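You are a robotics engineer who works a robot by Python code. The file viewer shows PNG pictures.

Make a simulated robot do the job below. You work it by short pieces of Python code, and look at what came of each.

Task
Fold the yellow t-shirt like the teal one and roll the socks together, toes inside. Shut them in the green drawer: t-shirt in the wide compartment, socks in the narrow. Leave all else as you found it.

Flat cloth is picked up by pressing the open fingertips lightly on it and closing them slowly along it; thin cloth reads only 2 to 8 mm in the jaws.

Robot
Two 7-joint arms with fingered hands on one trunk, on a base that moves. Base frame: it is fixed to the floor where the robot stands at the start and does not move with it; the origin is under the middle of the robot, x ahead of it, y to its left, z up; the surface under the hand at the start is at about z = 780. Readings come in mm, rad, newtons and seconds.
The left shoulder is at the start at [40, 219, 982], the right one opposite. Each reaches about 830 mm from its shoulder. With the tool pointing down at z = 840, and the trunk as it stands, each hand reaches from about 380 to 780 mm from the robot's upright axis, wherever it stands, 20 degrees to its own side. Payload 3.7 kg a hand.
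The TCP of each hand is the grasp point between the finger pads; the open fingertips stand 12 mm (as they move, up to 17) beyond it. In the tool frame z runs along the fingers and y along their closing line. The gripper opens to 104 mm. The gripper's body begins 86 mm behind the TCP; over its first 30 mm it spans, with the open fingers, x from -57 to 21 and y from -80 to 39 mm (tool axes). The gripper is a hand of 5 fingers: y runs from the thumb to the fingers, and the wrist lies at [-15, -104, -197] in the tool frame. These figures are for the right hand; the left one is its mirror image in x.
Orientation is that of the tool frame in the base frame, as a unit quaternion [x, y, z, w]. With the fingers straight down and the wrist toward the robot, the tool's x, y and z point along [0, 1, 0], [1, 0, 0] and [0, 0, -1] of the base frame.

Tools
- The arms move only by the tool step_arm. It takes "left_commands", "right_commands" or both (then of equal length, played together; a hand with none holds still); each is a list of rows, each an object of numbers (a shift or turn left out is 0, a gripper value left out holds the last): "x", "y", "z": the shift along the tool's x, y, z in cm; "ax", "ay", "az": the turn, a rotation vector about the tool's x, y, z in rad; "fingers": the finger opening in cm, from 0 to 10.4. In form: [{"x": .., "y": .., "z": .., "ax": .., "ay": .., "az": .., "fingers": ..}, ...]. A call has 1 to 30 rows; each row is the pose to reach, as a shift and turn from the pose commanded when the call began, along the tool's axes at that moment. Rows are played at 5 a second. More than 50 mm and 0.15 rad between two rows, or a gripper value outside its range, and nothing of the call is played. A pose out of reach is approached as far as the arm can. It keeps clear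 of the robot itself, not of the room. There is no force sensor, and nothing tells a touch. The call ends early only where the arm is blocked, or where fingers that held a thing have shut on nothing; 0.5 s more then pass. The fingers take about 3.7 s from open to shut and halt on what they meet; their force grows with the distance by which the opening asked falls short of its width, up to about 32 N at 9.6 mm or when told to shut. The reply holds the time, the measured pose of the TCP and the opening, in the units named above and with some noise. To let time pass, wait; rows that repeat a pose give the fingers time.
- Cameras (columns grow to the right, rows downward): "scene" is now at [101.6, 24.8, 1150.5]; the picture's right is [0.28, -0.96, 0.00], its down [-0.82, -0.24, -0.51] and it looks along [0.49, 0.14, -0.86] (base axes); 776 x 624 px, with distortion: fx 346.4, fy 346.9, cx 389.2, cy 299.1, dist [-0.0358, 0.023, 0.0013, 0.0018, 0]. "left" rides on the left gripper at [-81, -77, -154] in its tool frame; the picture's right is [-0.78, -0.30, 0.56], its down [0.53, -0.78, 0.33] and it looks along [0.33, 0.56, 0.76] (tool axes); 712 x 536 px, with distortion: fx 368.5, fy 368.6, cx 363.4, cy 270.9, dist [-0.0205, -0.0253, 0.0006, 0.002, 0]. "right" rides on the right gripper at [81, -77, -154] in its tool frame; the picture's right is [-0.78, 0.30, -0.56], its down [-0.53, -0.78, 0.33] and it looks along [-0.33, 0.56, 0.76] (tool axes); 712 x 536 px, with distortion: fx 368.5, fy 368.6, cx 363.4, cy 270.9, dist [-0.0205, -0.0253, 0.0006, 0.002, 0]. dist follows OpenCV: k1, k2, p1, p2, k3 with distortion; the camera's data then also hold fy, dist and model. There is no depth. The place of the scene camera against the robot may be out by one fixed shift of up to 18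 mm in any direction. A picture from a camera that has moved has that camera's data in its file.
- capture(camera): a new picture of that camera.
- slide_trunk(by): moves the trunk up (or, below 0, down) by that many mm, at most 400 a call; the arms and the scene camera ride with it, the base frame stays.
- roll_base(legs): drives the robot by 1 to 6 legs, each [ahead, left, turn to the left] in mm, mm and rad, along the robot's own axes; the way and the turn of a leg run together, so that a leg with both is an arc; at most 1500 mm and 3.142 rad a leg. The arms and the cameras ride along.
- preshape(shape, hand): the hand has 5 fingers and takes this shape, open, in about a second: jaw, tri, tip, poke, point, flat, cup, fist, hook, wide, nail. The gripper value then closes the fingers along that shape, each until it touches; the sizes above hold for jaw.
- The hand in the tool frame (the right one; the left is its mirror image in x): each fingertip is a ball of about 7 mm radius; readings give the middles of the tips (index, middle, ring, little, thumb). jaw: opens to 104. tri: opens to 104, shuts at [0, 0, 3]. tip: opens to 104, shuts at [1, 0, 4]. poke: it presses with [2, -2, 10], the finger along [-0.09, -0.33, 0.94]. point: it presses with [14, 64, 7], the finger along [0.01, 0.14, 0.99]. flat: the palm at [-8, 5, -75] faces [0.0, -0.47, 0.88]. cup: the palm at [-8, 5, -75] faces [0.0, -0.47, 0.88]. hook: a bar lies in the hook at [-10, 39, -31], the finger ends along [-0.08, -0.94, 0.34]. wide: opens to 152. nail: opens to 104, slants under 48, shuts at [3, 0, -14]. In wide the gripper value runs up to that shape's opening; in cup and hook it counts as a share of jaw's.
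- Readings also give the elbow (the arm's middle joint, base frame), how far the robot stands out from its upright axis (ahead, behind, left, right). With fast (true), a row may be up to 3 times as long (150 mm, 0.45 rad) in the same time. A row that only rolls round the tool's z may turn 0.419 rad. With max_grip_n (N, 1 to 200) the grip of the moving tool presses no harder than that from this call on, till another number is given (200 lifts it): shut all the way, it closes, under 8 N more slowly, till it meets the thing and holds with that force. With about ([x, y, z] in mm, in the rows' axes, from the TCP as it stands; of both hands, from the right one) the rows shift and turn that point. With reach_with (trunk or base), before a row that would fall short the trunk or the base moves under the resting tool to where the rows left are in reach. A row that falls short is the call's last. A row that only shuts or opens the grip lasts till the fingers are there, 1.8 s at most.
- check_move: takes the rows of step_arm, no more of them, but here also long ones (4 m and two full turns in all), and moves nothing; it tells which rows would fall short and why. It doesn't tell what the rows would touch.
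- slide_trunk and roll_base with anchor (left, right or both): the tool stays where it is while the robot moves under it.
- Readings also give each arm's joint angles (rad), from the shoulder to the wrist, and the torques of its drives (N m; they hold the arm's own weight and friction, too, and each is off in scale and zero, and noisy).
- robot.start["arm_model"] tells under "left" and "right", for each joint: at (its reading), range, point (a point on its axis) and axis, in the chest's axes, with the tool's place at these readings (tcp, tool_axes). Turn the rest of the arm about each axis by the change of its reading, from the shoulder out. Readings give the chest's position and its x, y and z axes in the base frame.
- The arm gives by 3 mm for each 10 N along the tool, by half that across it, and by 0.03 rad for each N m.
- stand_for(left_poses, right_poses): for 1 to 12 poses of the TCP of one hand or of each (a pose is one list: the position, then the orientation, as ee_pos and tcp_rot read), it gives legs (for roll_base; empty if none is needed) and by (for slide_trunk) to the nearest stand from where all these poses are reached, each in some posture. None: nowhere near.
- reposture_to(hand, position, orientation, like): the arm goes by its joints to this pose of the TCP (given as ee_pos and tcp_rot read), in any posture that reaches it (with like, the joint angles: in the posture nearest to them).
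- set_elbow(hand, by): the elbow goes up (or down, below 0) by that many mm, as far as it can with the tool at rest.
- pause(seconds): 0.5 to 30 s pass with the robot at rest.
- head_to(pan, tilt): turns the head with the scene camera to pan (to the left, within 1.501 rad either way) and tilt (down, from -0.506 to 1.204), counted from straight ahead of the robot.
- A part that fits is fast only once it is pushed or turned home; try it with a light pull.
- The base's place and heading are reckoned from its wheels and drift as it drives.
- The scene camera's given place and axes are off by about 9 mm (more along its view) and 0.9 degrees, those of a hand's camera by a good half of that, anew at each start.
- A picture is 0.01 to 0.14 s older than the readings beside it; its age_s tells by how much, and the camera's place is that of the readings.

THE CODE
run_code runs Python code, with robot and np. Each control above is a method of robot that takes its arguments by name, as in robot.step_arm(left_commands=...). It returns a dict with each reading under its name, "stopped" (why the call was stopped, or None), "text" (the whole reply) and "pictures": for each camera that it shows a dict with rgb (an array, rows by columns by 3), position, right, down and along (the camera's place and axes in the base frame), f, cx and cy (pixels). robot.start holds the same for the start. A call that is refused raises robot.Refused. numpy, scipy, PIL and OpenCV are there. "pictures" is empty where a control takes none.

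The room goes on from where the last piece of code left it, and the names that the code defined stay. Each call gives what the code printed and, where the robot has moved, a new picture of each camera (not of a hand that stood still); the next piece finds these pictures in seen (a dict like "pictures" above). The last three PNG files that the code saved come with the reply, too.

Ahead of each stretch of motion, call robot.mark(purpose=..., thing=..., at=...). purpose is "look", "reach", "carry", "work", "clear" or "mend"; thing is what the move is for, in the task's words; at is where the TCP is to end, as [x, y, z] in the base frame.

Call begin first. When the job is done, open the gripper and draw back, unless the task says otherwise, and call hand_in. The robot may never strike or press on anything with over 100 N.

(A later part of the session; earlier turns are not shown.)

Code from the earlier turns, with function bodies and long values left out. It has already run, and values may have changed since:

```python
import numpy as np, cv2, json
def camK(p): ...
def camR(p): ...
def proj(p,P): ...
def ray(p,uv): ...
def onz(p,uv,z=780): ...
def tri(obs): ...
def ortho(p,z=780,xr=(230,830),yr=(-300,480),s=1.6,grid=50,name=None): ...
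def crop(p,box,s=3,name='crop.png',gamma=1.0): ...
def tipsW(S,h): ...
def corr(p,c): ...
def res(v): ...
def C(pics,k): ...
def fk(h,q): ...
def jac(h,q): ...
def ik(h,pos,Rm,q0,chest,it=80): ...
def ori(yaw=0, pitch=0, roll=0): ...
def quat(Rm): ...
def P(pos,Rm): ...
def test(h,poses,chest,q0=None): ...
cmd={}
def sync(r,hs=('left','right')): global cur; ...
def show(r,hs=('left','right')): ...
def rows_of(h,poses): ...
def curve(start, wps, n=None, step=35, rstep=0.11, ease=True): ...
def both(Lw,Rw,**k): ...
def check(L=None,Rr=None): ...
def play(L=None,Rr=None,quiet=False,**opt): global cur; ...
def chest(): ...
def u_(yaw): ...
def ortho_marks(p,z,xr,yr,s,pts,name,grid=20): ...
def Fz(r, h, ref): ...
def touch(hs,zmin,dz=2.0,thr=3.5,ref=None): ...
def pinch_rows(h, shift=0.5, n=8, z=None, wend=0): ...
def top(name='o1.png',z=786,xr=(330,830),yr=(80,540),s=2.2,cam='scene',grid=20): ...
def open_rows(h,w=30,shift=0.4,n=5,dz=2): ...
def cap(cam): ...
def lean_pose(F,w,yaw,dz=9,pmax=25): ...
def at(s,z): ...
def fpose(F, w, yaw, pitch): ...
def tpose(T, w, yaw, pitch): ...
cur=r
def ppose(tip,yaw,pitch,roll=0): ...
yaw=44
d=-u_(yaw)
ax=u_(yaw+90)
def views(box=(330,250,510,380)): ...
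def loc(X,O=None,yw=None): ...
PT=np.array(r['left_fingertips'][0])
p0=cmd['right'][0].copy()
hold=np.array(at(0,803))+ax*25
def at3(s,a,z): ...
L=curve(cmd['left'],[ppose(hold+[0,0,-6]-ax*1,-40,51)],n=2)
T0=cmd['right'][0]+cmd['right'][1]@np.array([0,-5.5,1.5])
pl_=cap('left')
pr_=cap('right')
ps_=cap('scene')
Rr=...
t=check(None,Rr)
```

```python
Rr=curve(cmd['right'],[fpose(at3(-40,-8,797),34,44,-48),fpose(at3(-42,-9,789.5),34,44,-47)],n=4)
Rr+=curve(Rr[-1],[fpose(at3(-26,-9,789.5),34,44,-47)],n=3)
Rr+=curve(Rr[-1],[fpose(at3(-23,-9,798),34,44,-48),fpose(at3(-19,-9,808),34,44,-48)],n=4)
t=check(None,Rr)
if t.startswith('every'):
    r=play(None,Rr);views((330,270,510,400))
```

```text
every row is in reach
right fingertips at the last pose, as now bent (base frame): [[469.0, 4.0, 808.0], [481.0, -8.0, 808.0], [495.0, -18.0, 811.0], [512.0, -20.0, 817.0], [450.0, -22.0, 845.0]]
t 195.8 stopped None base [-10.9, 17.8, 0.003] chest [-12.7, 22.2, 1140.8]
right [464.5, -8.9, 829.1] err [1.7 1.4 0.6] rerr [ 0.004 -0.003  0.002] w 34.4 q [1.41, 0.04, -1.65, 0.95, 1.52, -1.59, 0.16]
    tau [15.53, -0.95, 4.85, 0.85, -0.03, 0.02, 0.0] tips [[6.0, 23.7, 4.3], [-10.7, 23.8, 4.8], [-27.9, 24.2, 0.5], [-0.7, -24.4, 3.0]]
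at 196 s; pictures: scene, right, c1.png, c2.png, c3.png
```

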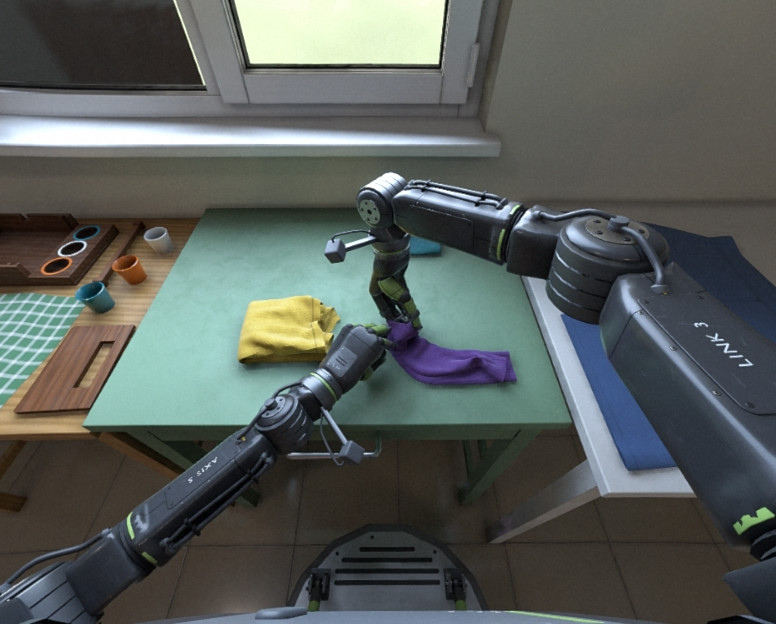

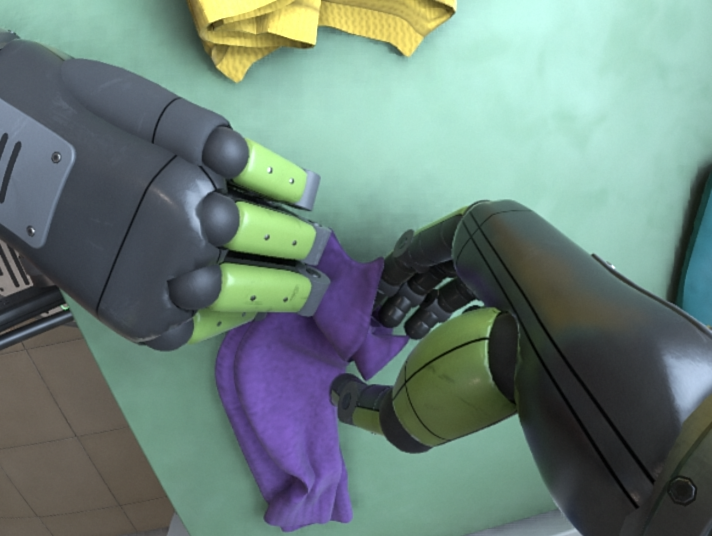

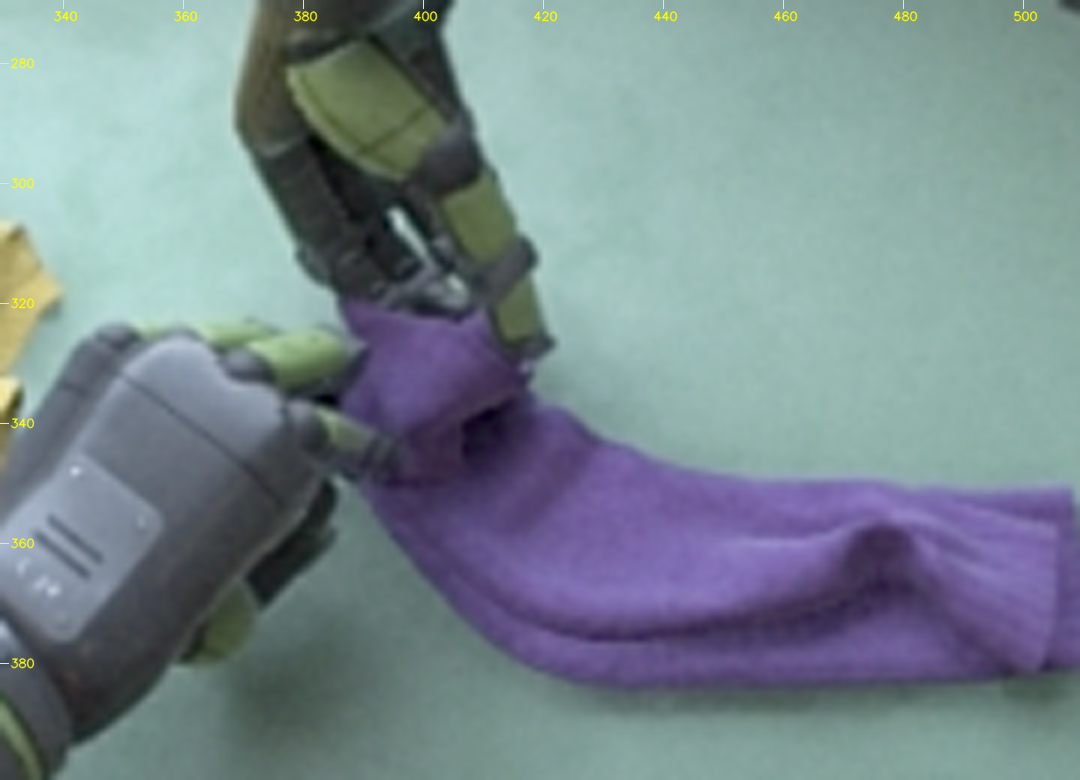

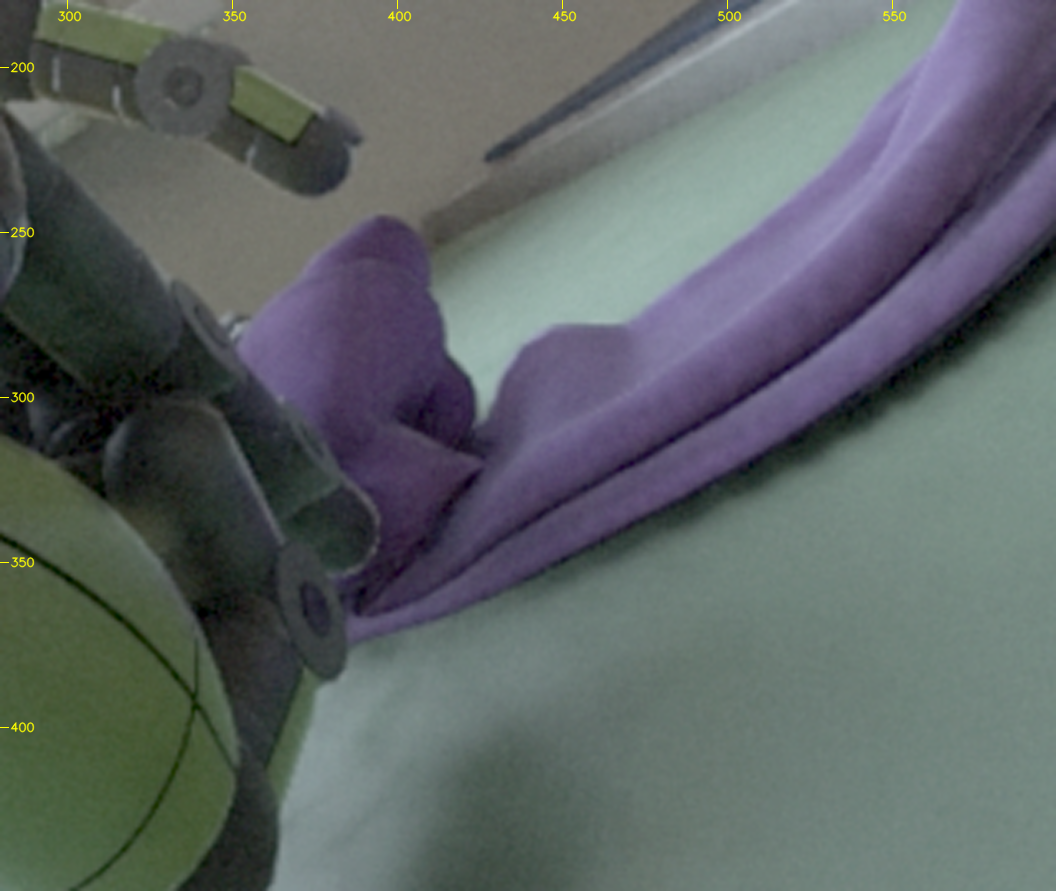

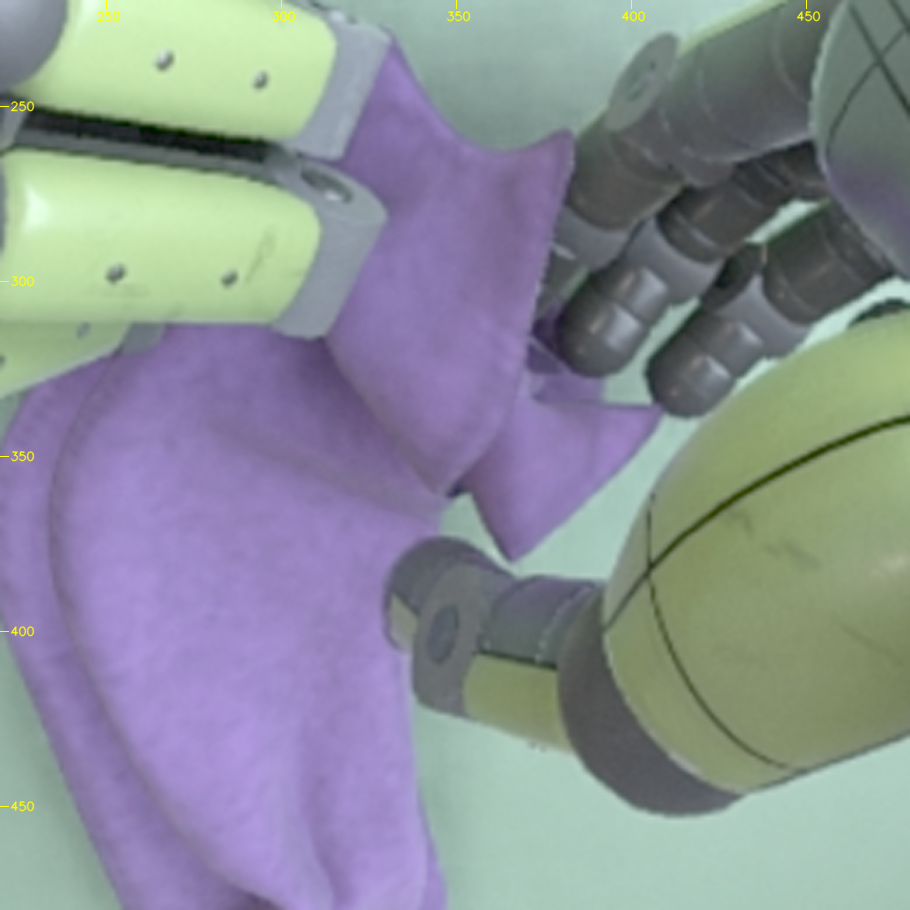

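```python
F0=at3(-14,-7,809)
Rr=curve(cmd['right'],[fpose(F0,32,44,-46)],n=2)+[fpose(F0,w,44,-44) for w in (26,20,14,8,4)]
e=Rr[-1];Rr+=[(e[0],e[1],0)]*3
t=check(None,Rr)
if t.startswith('every'):
    r=play(None,Rr,max_grip_n=12);views((330,270,510,400))
```

```text
every row is in reach
right fingertips at the last pose, as now bent (base frame): [[472.0, 10.0, 799.0], [484.0, -2.0, 799.0], [497.0, -13.0, 802.0], [515.0, -15.0, 808.0], [451.0, -19.0, 834.0]]
t 198.9 stopped None base [-10.9, 17.8, 0.003] chest [-12.7, 22.2, 1140.8]
right [465.7, -4.5, 818.6] err [1.1 1.3 0.5] rerr [0.003 0.002 0.004] w 2.4 q [1.39, 0.07, -1.64, 1.02, 1.49, -1.53, 0.19]
    tau [15.96, -1.32, 5.28, 0.65, 0.09, -0.04, -0.02] tips [[7.2, 8.5, 5.4], [-10.8, 7.8, 3.5], [-28.1, 3.3, 0.5], [0.1, -6.8, 1.8]]
at 199 s; pictures: scene, right, c1.png, c2.png, c3.png
```

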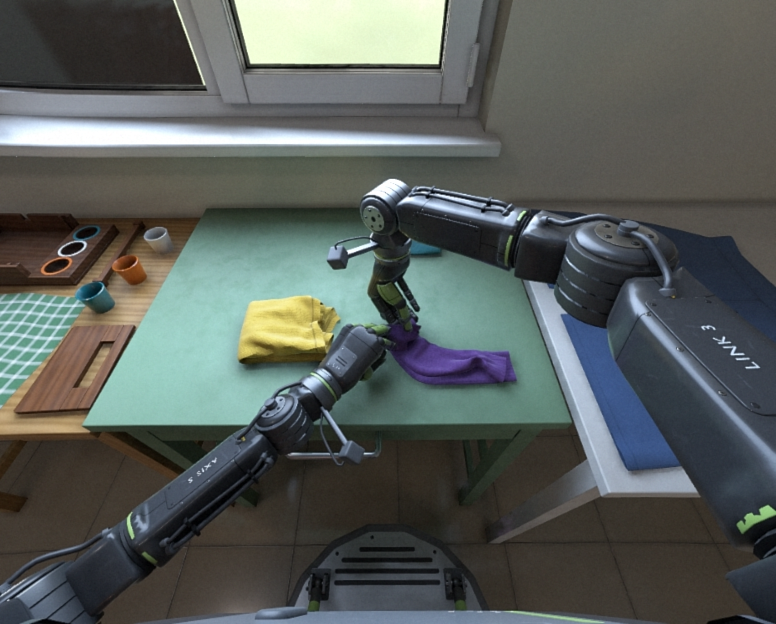

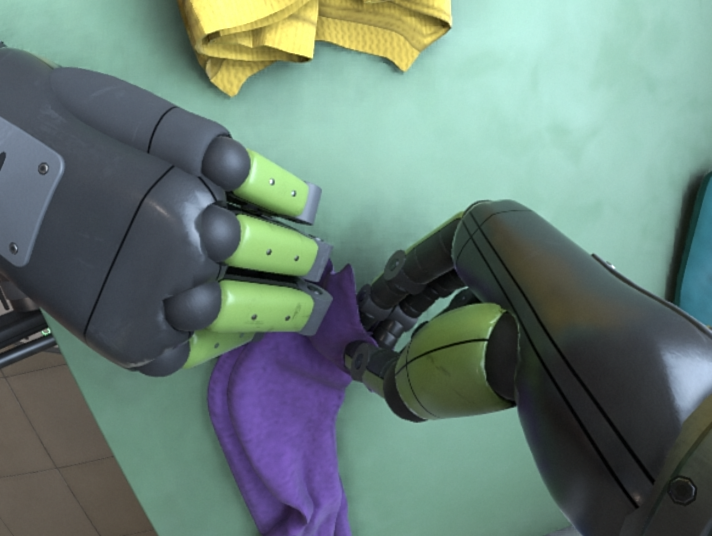

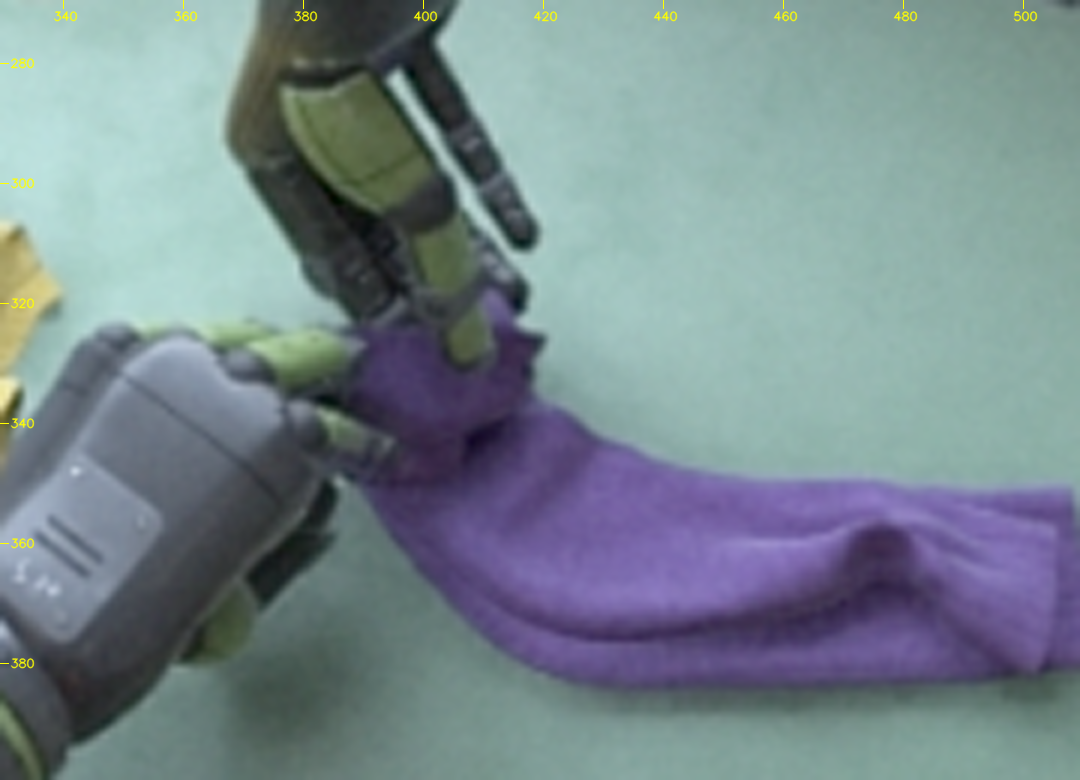

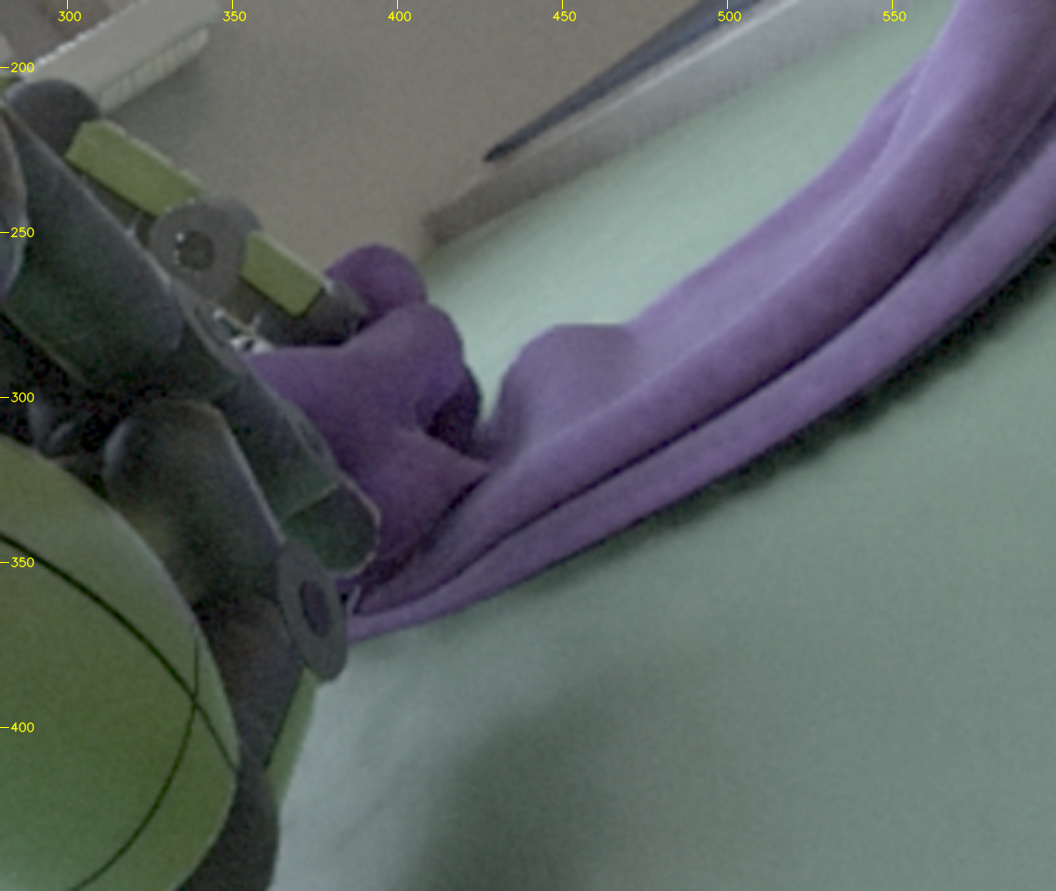

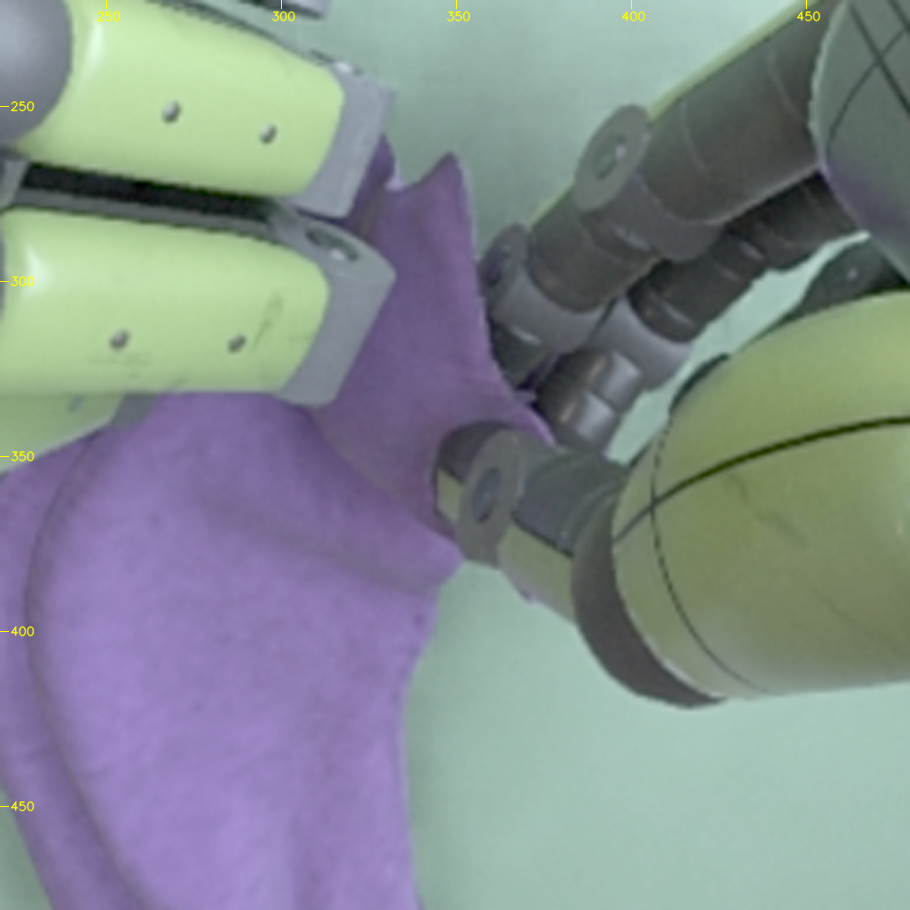

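```python
import inspect
print(cur.keys())
ps={k:cap(k) for k in ['scene','left','right']}
from PIL import Image
for k,p in ps.items():
    Image.fromarray(p['rgb']).save(f'{k}.png')
```

```text
dict_keys(['stopped', 'text', 'time', 'left_ee_pos', 'left_tcp_rot', 'left_width', 'left_shape', 'left_fingertips', 'left_joint angles', 'left_joint torques', 'left_elbow', 'right_ee_pos', 'right_tcp_rot', 'right_width', 'right_shape', 'right_fingertips', 'right_joint angles', 'right_joint torques', 'right_elbow', "right joints allow a turn about the tool's z of", 'trunk travel left (down, up)', 'robot x, y, heading', 'stands out', 'chest position', 'chest axes', 'head pan, tilt', 'pictures'])
at 199 s; pictures: scene.png, left.png, right.png
```

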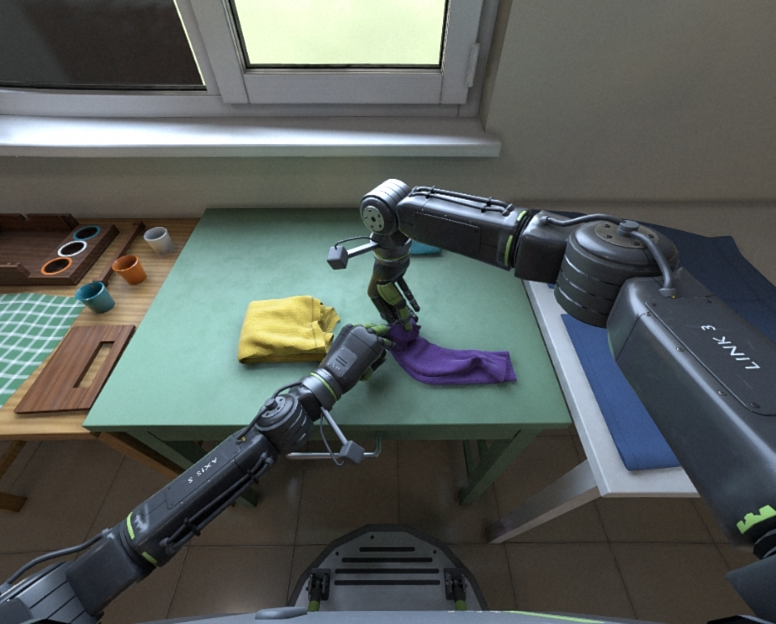

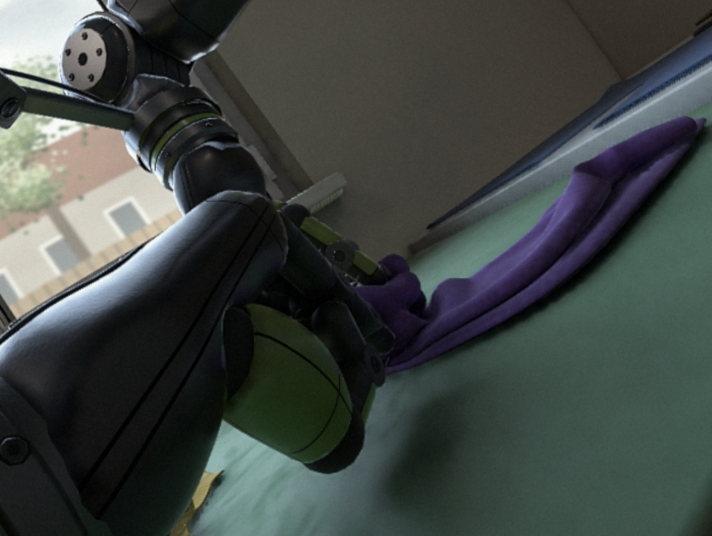

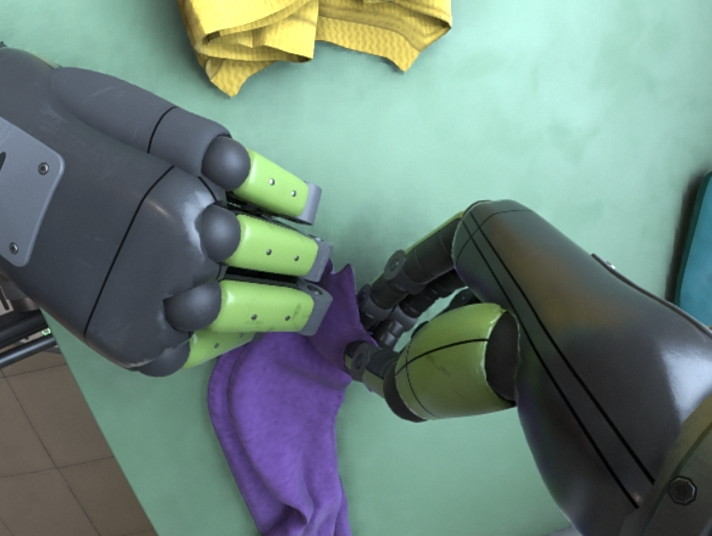

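```python
views()
show(cur)
print(p0,d,ax,yaw,PT)
print(tipsW(cur,'right').round(0));print(tipsW(cur,'left').round(0))
```

```text
t 198.9 stopped None base [-10.9, 17.8, 0.003] chest [-12.7, 22.2, 1140.8]
left [436.0, 15.0, 798.9] err [0.6 2.1 0.2] rerr [ 0.002 -0.001 -0.003] w 0.0 q [0.1, 0.47, -0.77, 1.86, -0.66, -0.11, 1.06]
    tau [6.94, 1.42, 4.53, 7.02, -0.06, 0.5, 0.14] tips [[-1.9, 0.9, 2.9], [9.1, -4.8, -47.3], [24.8, -6.7, -56.8], [-5.7, -3.5, -40.6]]
right [465.7, -4.5, 818.6] err [1.1 1.3 0.5] rerr [0.003 0.002 0.004] w 2.4 q [1.39, 0.07, -1.64, 1.02, 1.49, -1.53, 0.19]
    tau [15.96, -1.32, 5.28, 0.65, 0.09, -0.04, -0.02] tips [[7.2, 8.5, 5.4], [-10.8, 7.8, 3.5], [-28.1, 3.3, 0.5], [0.1, -6.8, 1.8]]
[452.3  -7.9 812.4] [-0.719 -0.695 -0.   ] [-0.695  0.719  0.   ] 44 [-2.5  0.2  3. ]
[[462.   2. 809.]
 [475. -10. 811.]
 [487. -23. 816.]
 [504. -27. 824.]
 [461.  -9. 822.]]
[[437.  12. 798.]
 [411.  48. 825.]
 [415.  65. 830.]
 [419.  78. 832.]
 [407.  32. 822.]]
at 199 s; pictures: c1.png, c2.png, c3.png
```

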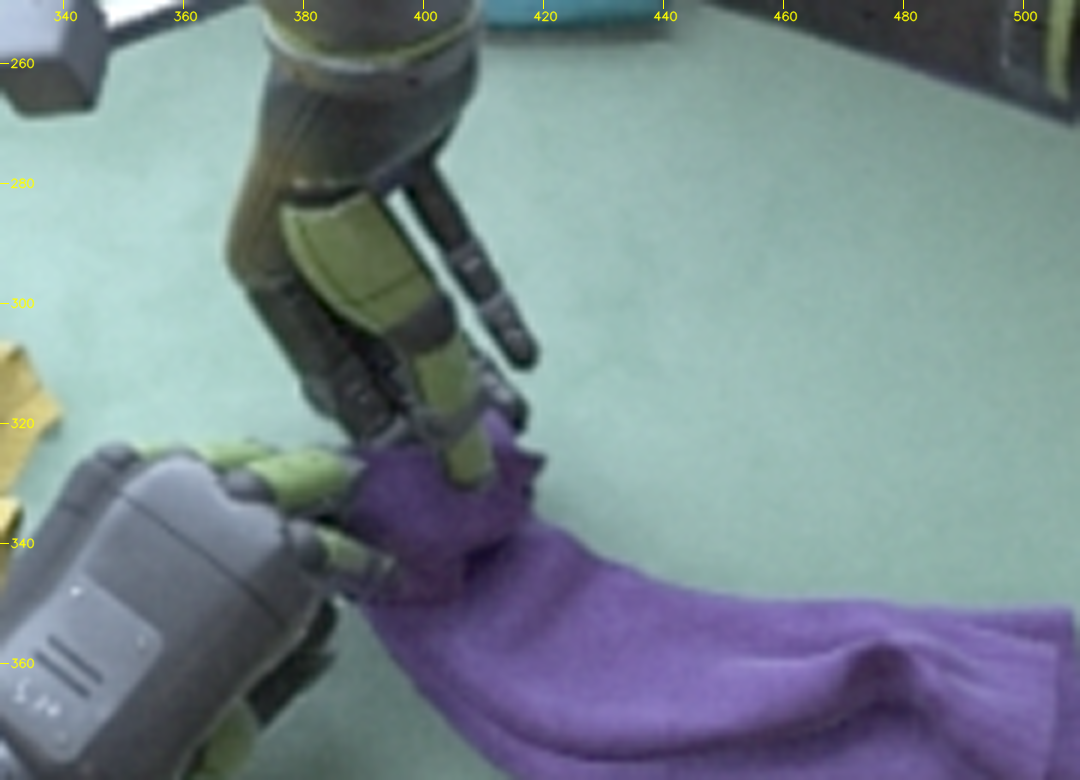

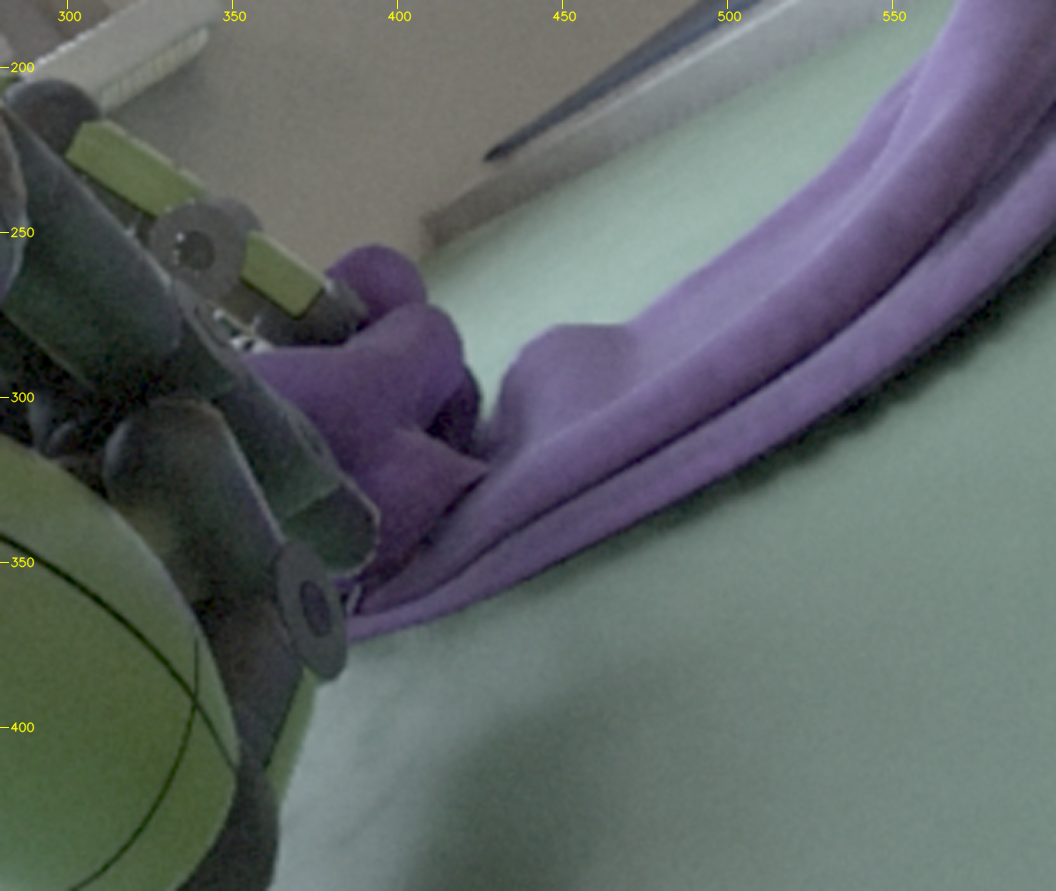

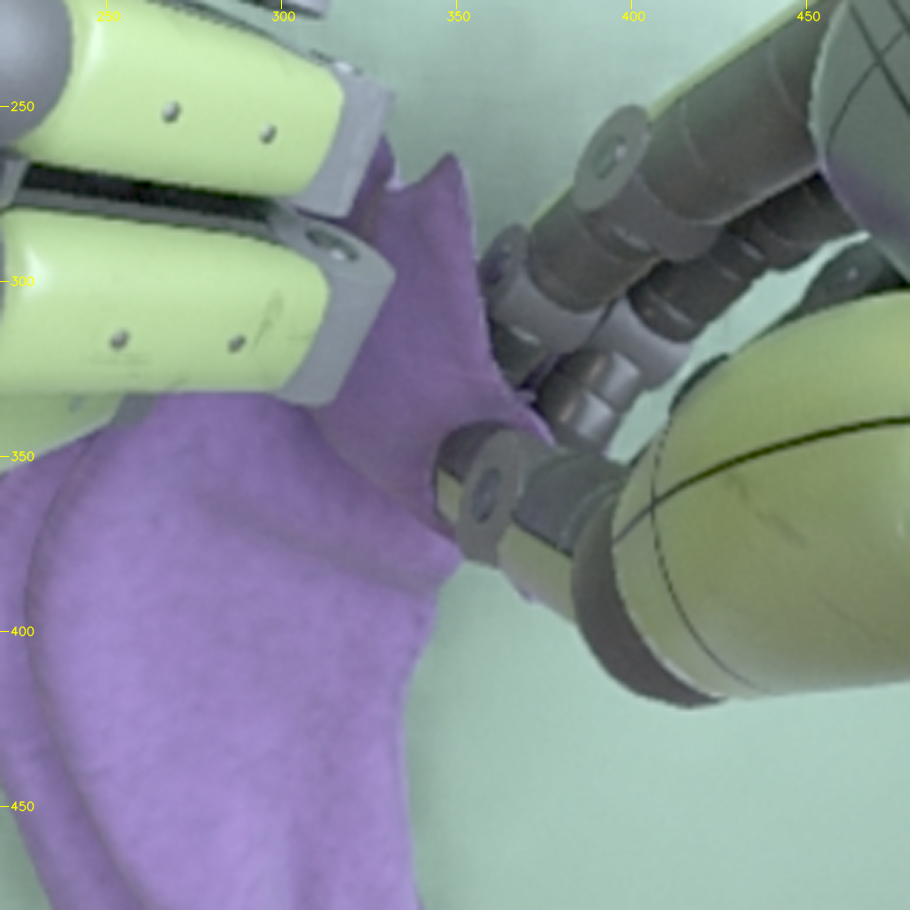

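```python
robot.mark(purpose='work',thing='socks',at=[470,0,858])
Lp,LR,Lw=cmd['left']
Lw_=[(Lp-LR[:,2]*18+np.array([0,0,8]),LR,Lw),(Lp-LR[:,2]*55+np.array([0,0,12]),LR,Lw)]
Rp,RR,Rw=cmd['right']
Rw_=[(Rp+np.array([0,0,4]),RR,Rw),(Rp-d*8+np.array([0,0,40]),ori(44,-30),Rw)]
L,Rr=both(Lw_,Rw_,step=14)
print(len(L),Rw)
if check(L,Rr).startswith('every'):
    r=play(L,Rr)
    views()
```

```text
6 0.0
every row is in reach
left fingertips at the last pose, as now bent (base frame): [[404.0, 38.0, 844.0], [379.0, 74.0, 872.0], [383.0, 92.0, 875.0], [386.0, 104.0, 878.0], [374.0, 59.0, 869.0]]
right fingertips at the last pose, as now bent (base frame): [[470.0, 10.0, 850.0], [483.0, -3.0, 852.0], [493.0, -17.0, 857.0], [509.0, -23.0, 866.0], [466.0, -4.0, 860.0]]
t 200.6 stopped None base [-10.9, 17.8, 0.003] chest [-12.9, 22.2, 1140.7]
left [403.8, 42.5, 845.3] err [ 1.2  2.2 -0. ] rerr [ 0.001  0.    -0.005] w 0.0 q [0.1, 0.66, -0.8, 2.1, -0.6, -0.26, 1.11]
    tau [5.94, 3.64, 5.53, 6.43, -0.27, 0.62, 0.17] tips [[-1.9, 0.9, 2.9], [9.1, -4.8, -47.3], [24.8, -6.7, -56.8], [-5.7, -3.5, -40.6]]
right [471.5, 1.1, 858.7] err [1.2 1.3 0.6] rerr [0.    0.005 0.002] w 2.0 q [1.46, 0.25, -1.59, 1.34, 1.44, -1.38, 0.34]
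    tau [15.36, -1.64, 6.71, 0.34, 0.07, 0.19, -0.04] tips [[5.0, 9.0, 5.3], [-10.9, 7.0, 3.0], [-28.5, 2.5, 0.2], [-0.3, -6.2, 2.1]]
at 201 s; pictures: scene, right, left, c1.png, c2.png, c3.png
```

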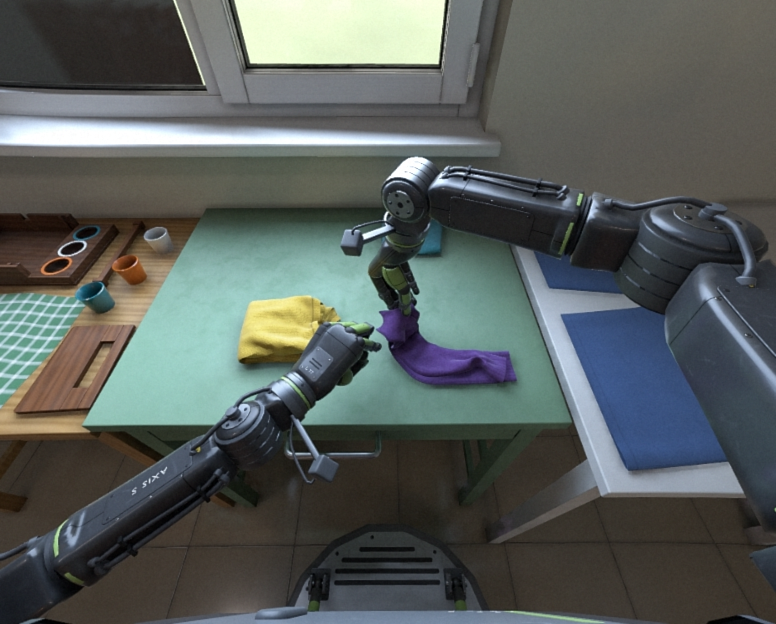

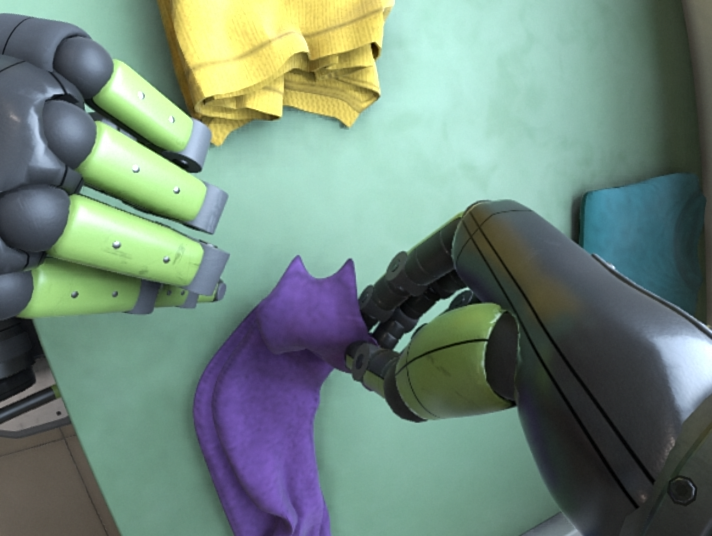

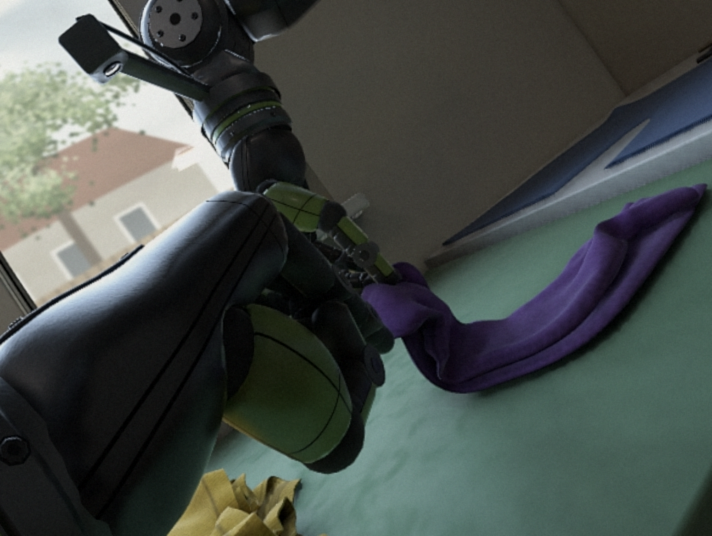

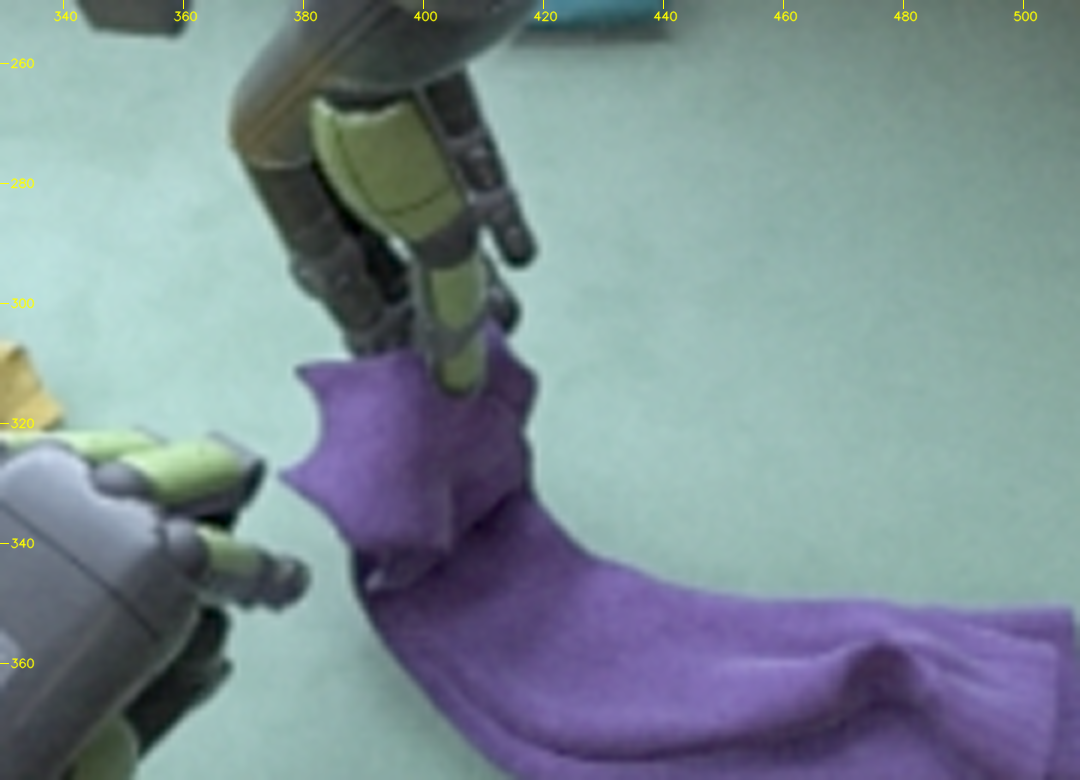

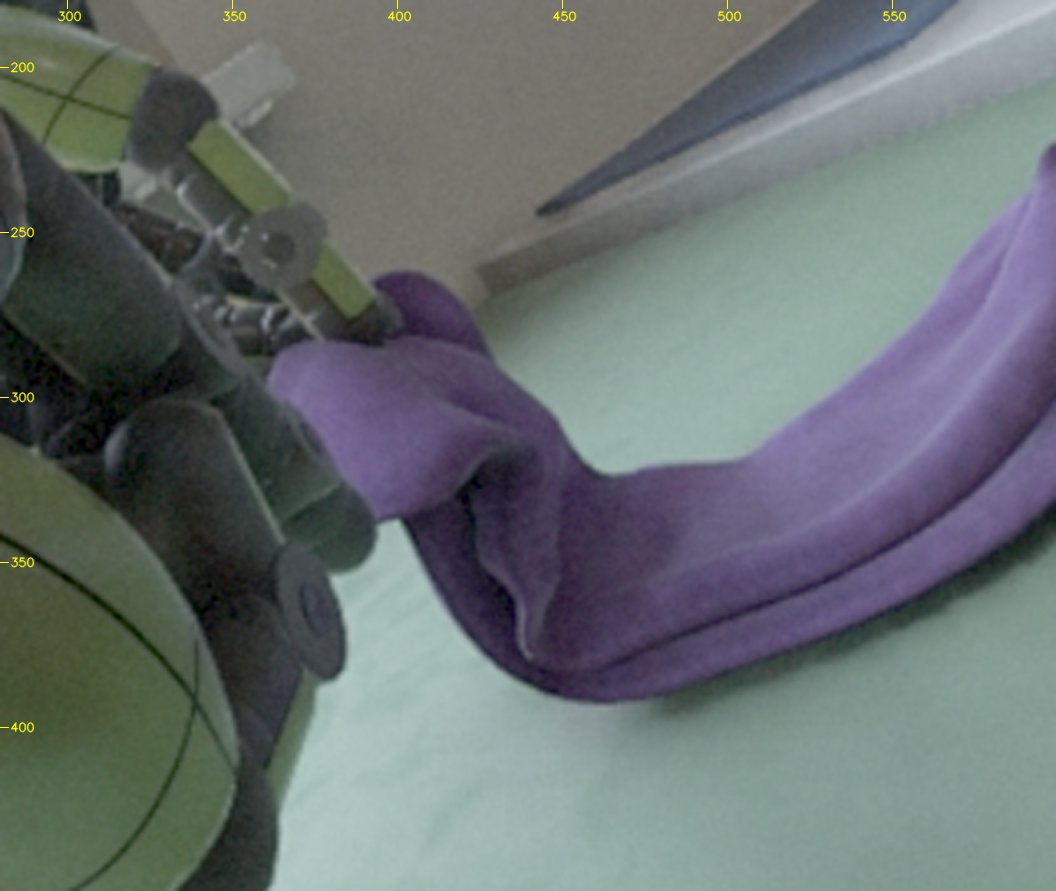

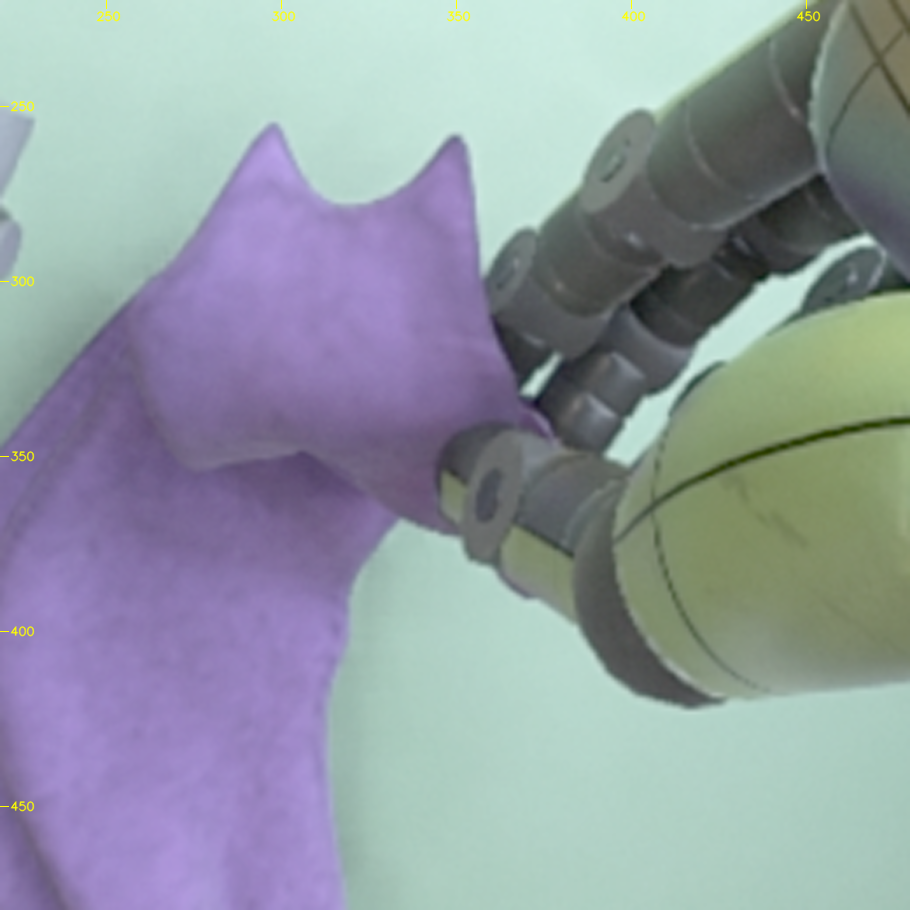

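```python
ps={k:cap(k) for k in ['scene','left','right']}
A=tri([(ps['scene'],(379,311)),(ps['right'],(349,259))]);B=tri([(ps['scene'],(376.5,328.5)),(ps['right'],(296,256))])
print(A,B)
for X in (A,B):
    X=X[0] if isinstance(X,tuple) else X
    print(loc(X,p0), proj(ps['left'],X))
print(loc(cmd['right'][0],p0))
ortho(ps['scene'],z=788,xr=(330,560),yr=(-230,90),s=3.3,grid=20,name='o1.png')
crop(ps['left'],(340,240,520,410),5.5,'c2.png',0.45)
crop(ps['right'],(180,230,420,536),3.3,'c3.png',0.7)
```

```text
(array([472.7,  41.9, 856.6]), [0.7, 0.7]) (array([450.6,  46.5, 835.8]), [1.1, 1.1])
fwd -49 side 22 z 857 [[329.618 326.176]]
fwd -37 side 40 z 836 [[351.71  357.173]]
fwd -18 side -7 z 858
at 201 s; pictures: o1.png, c2.png, c3.png
```

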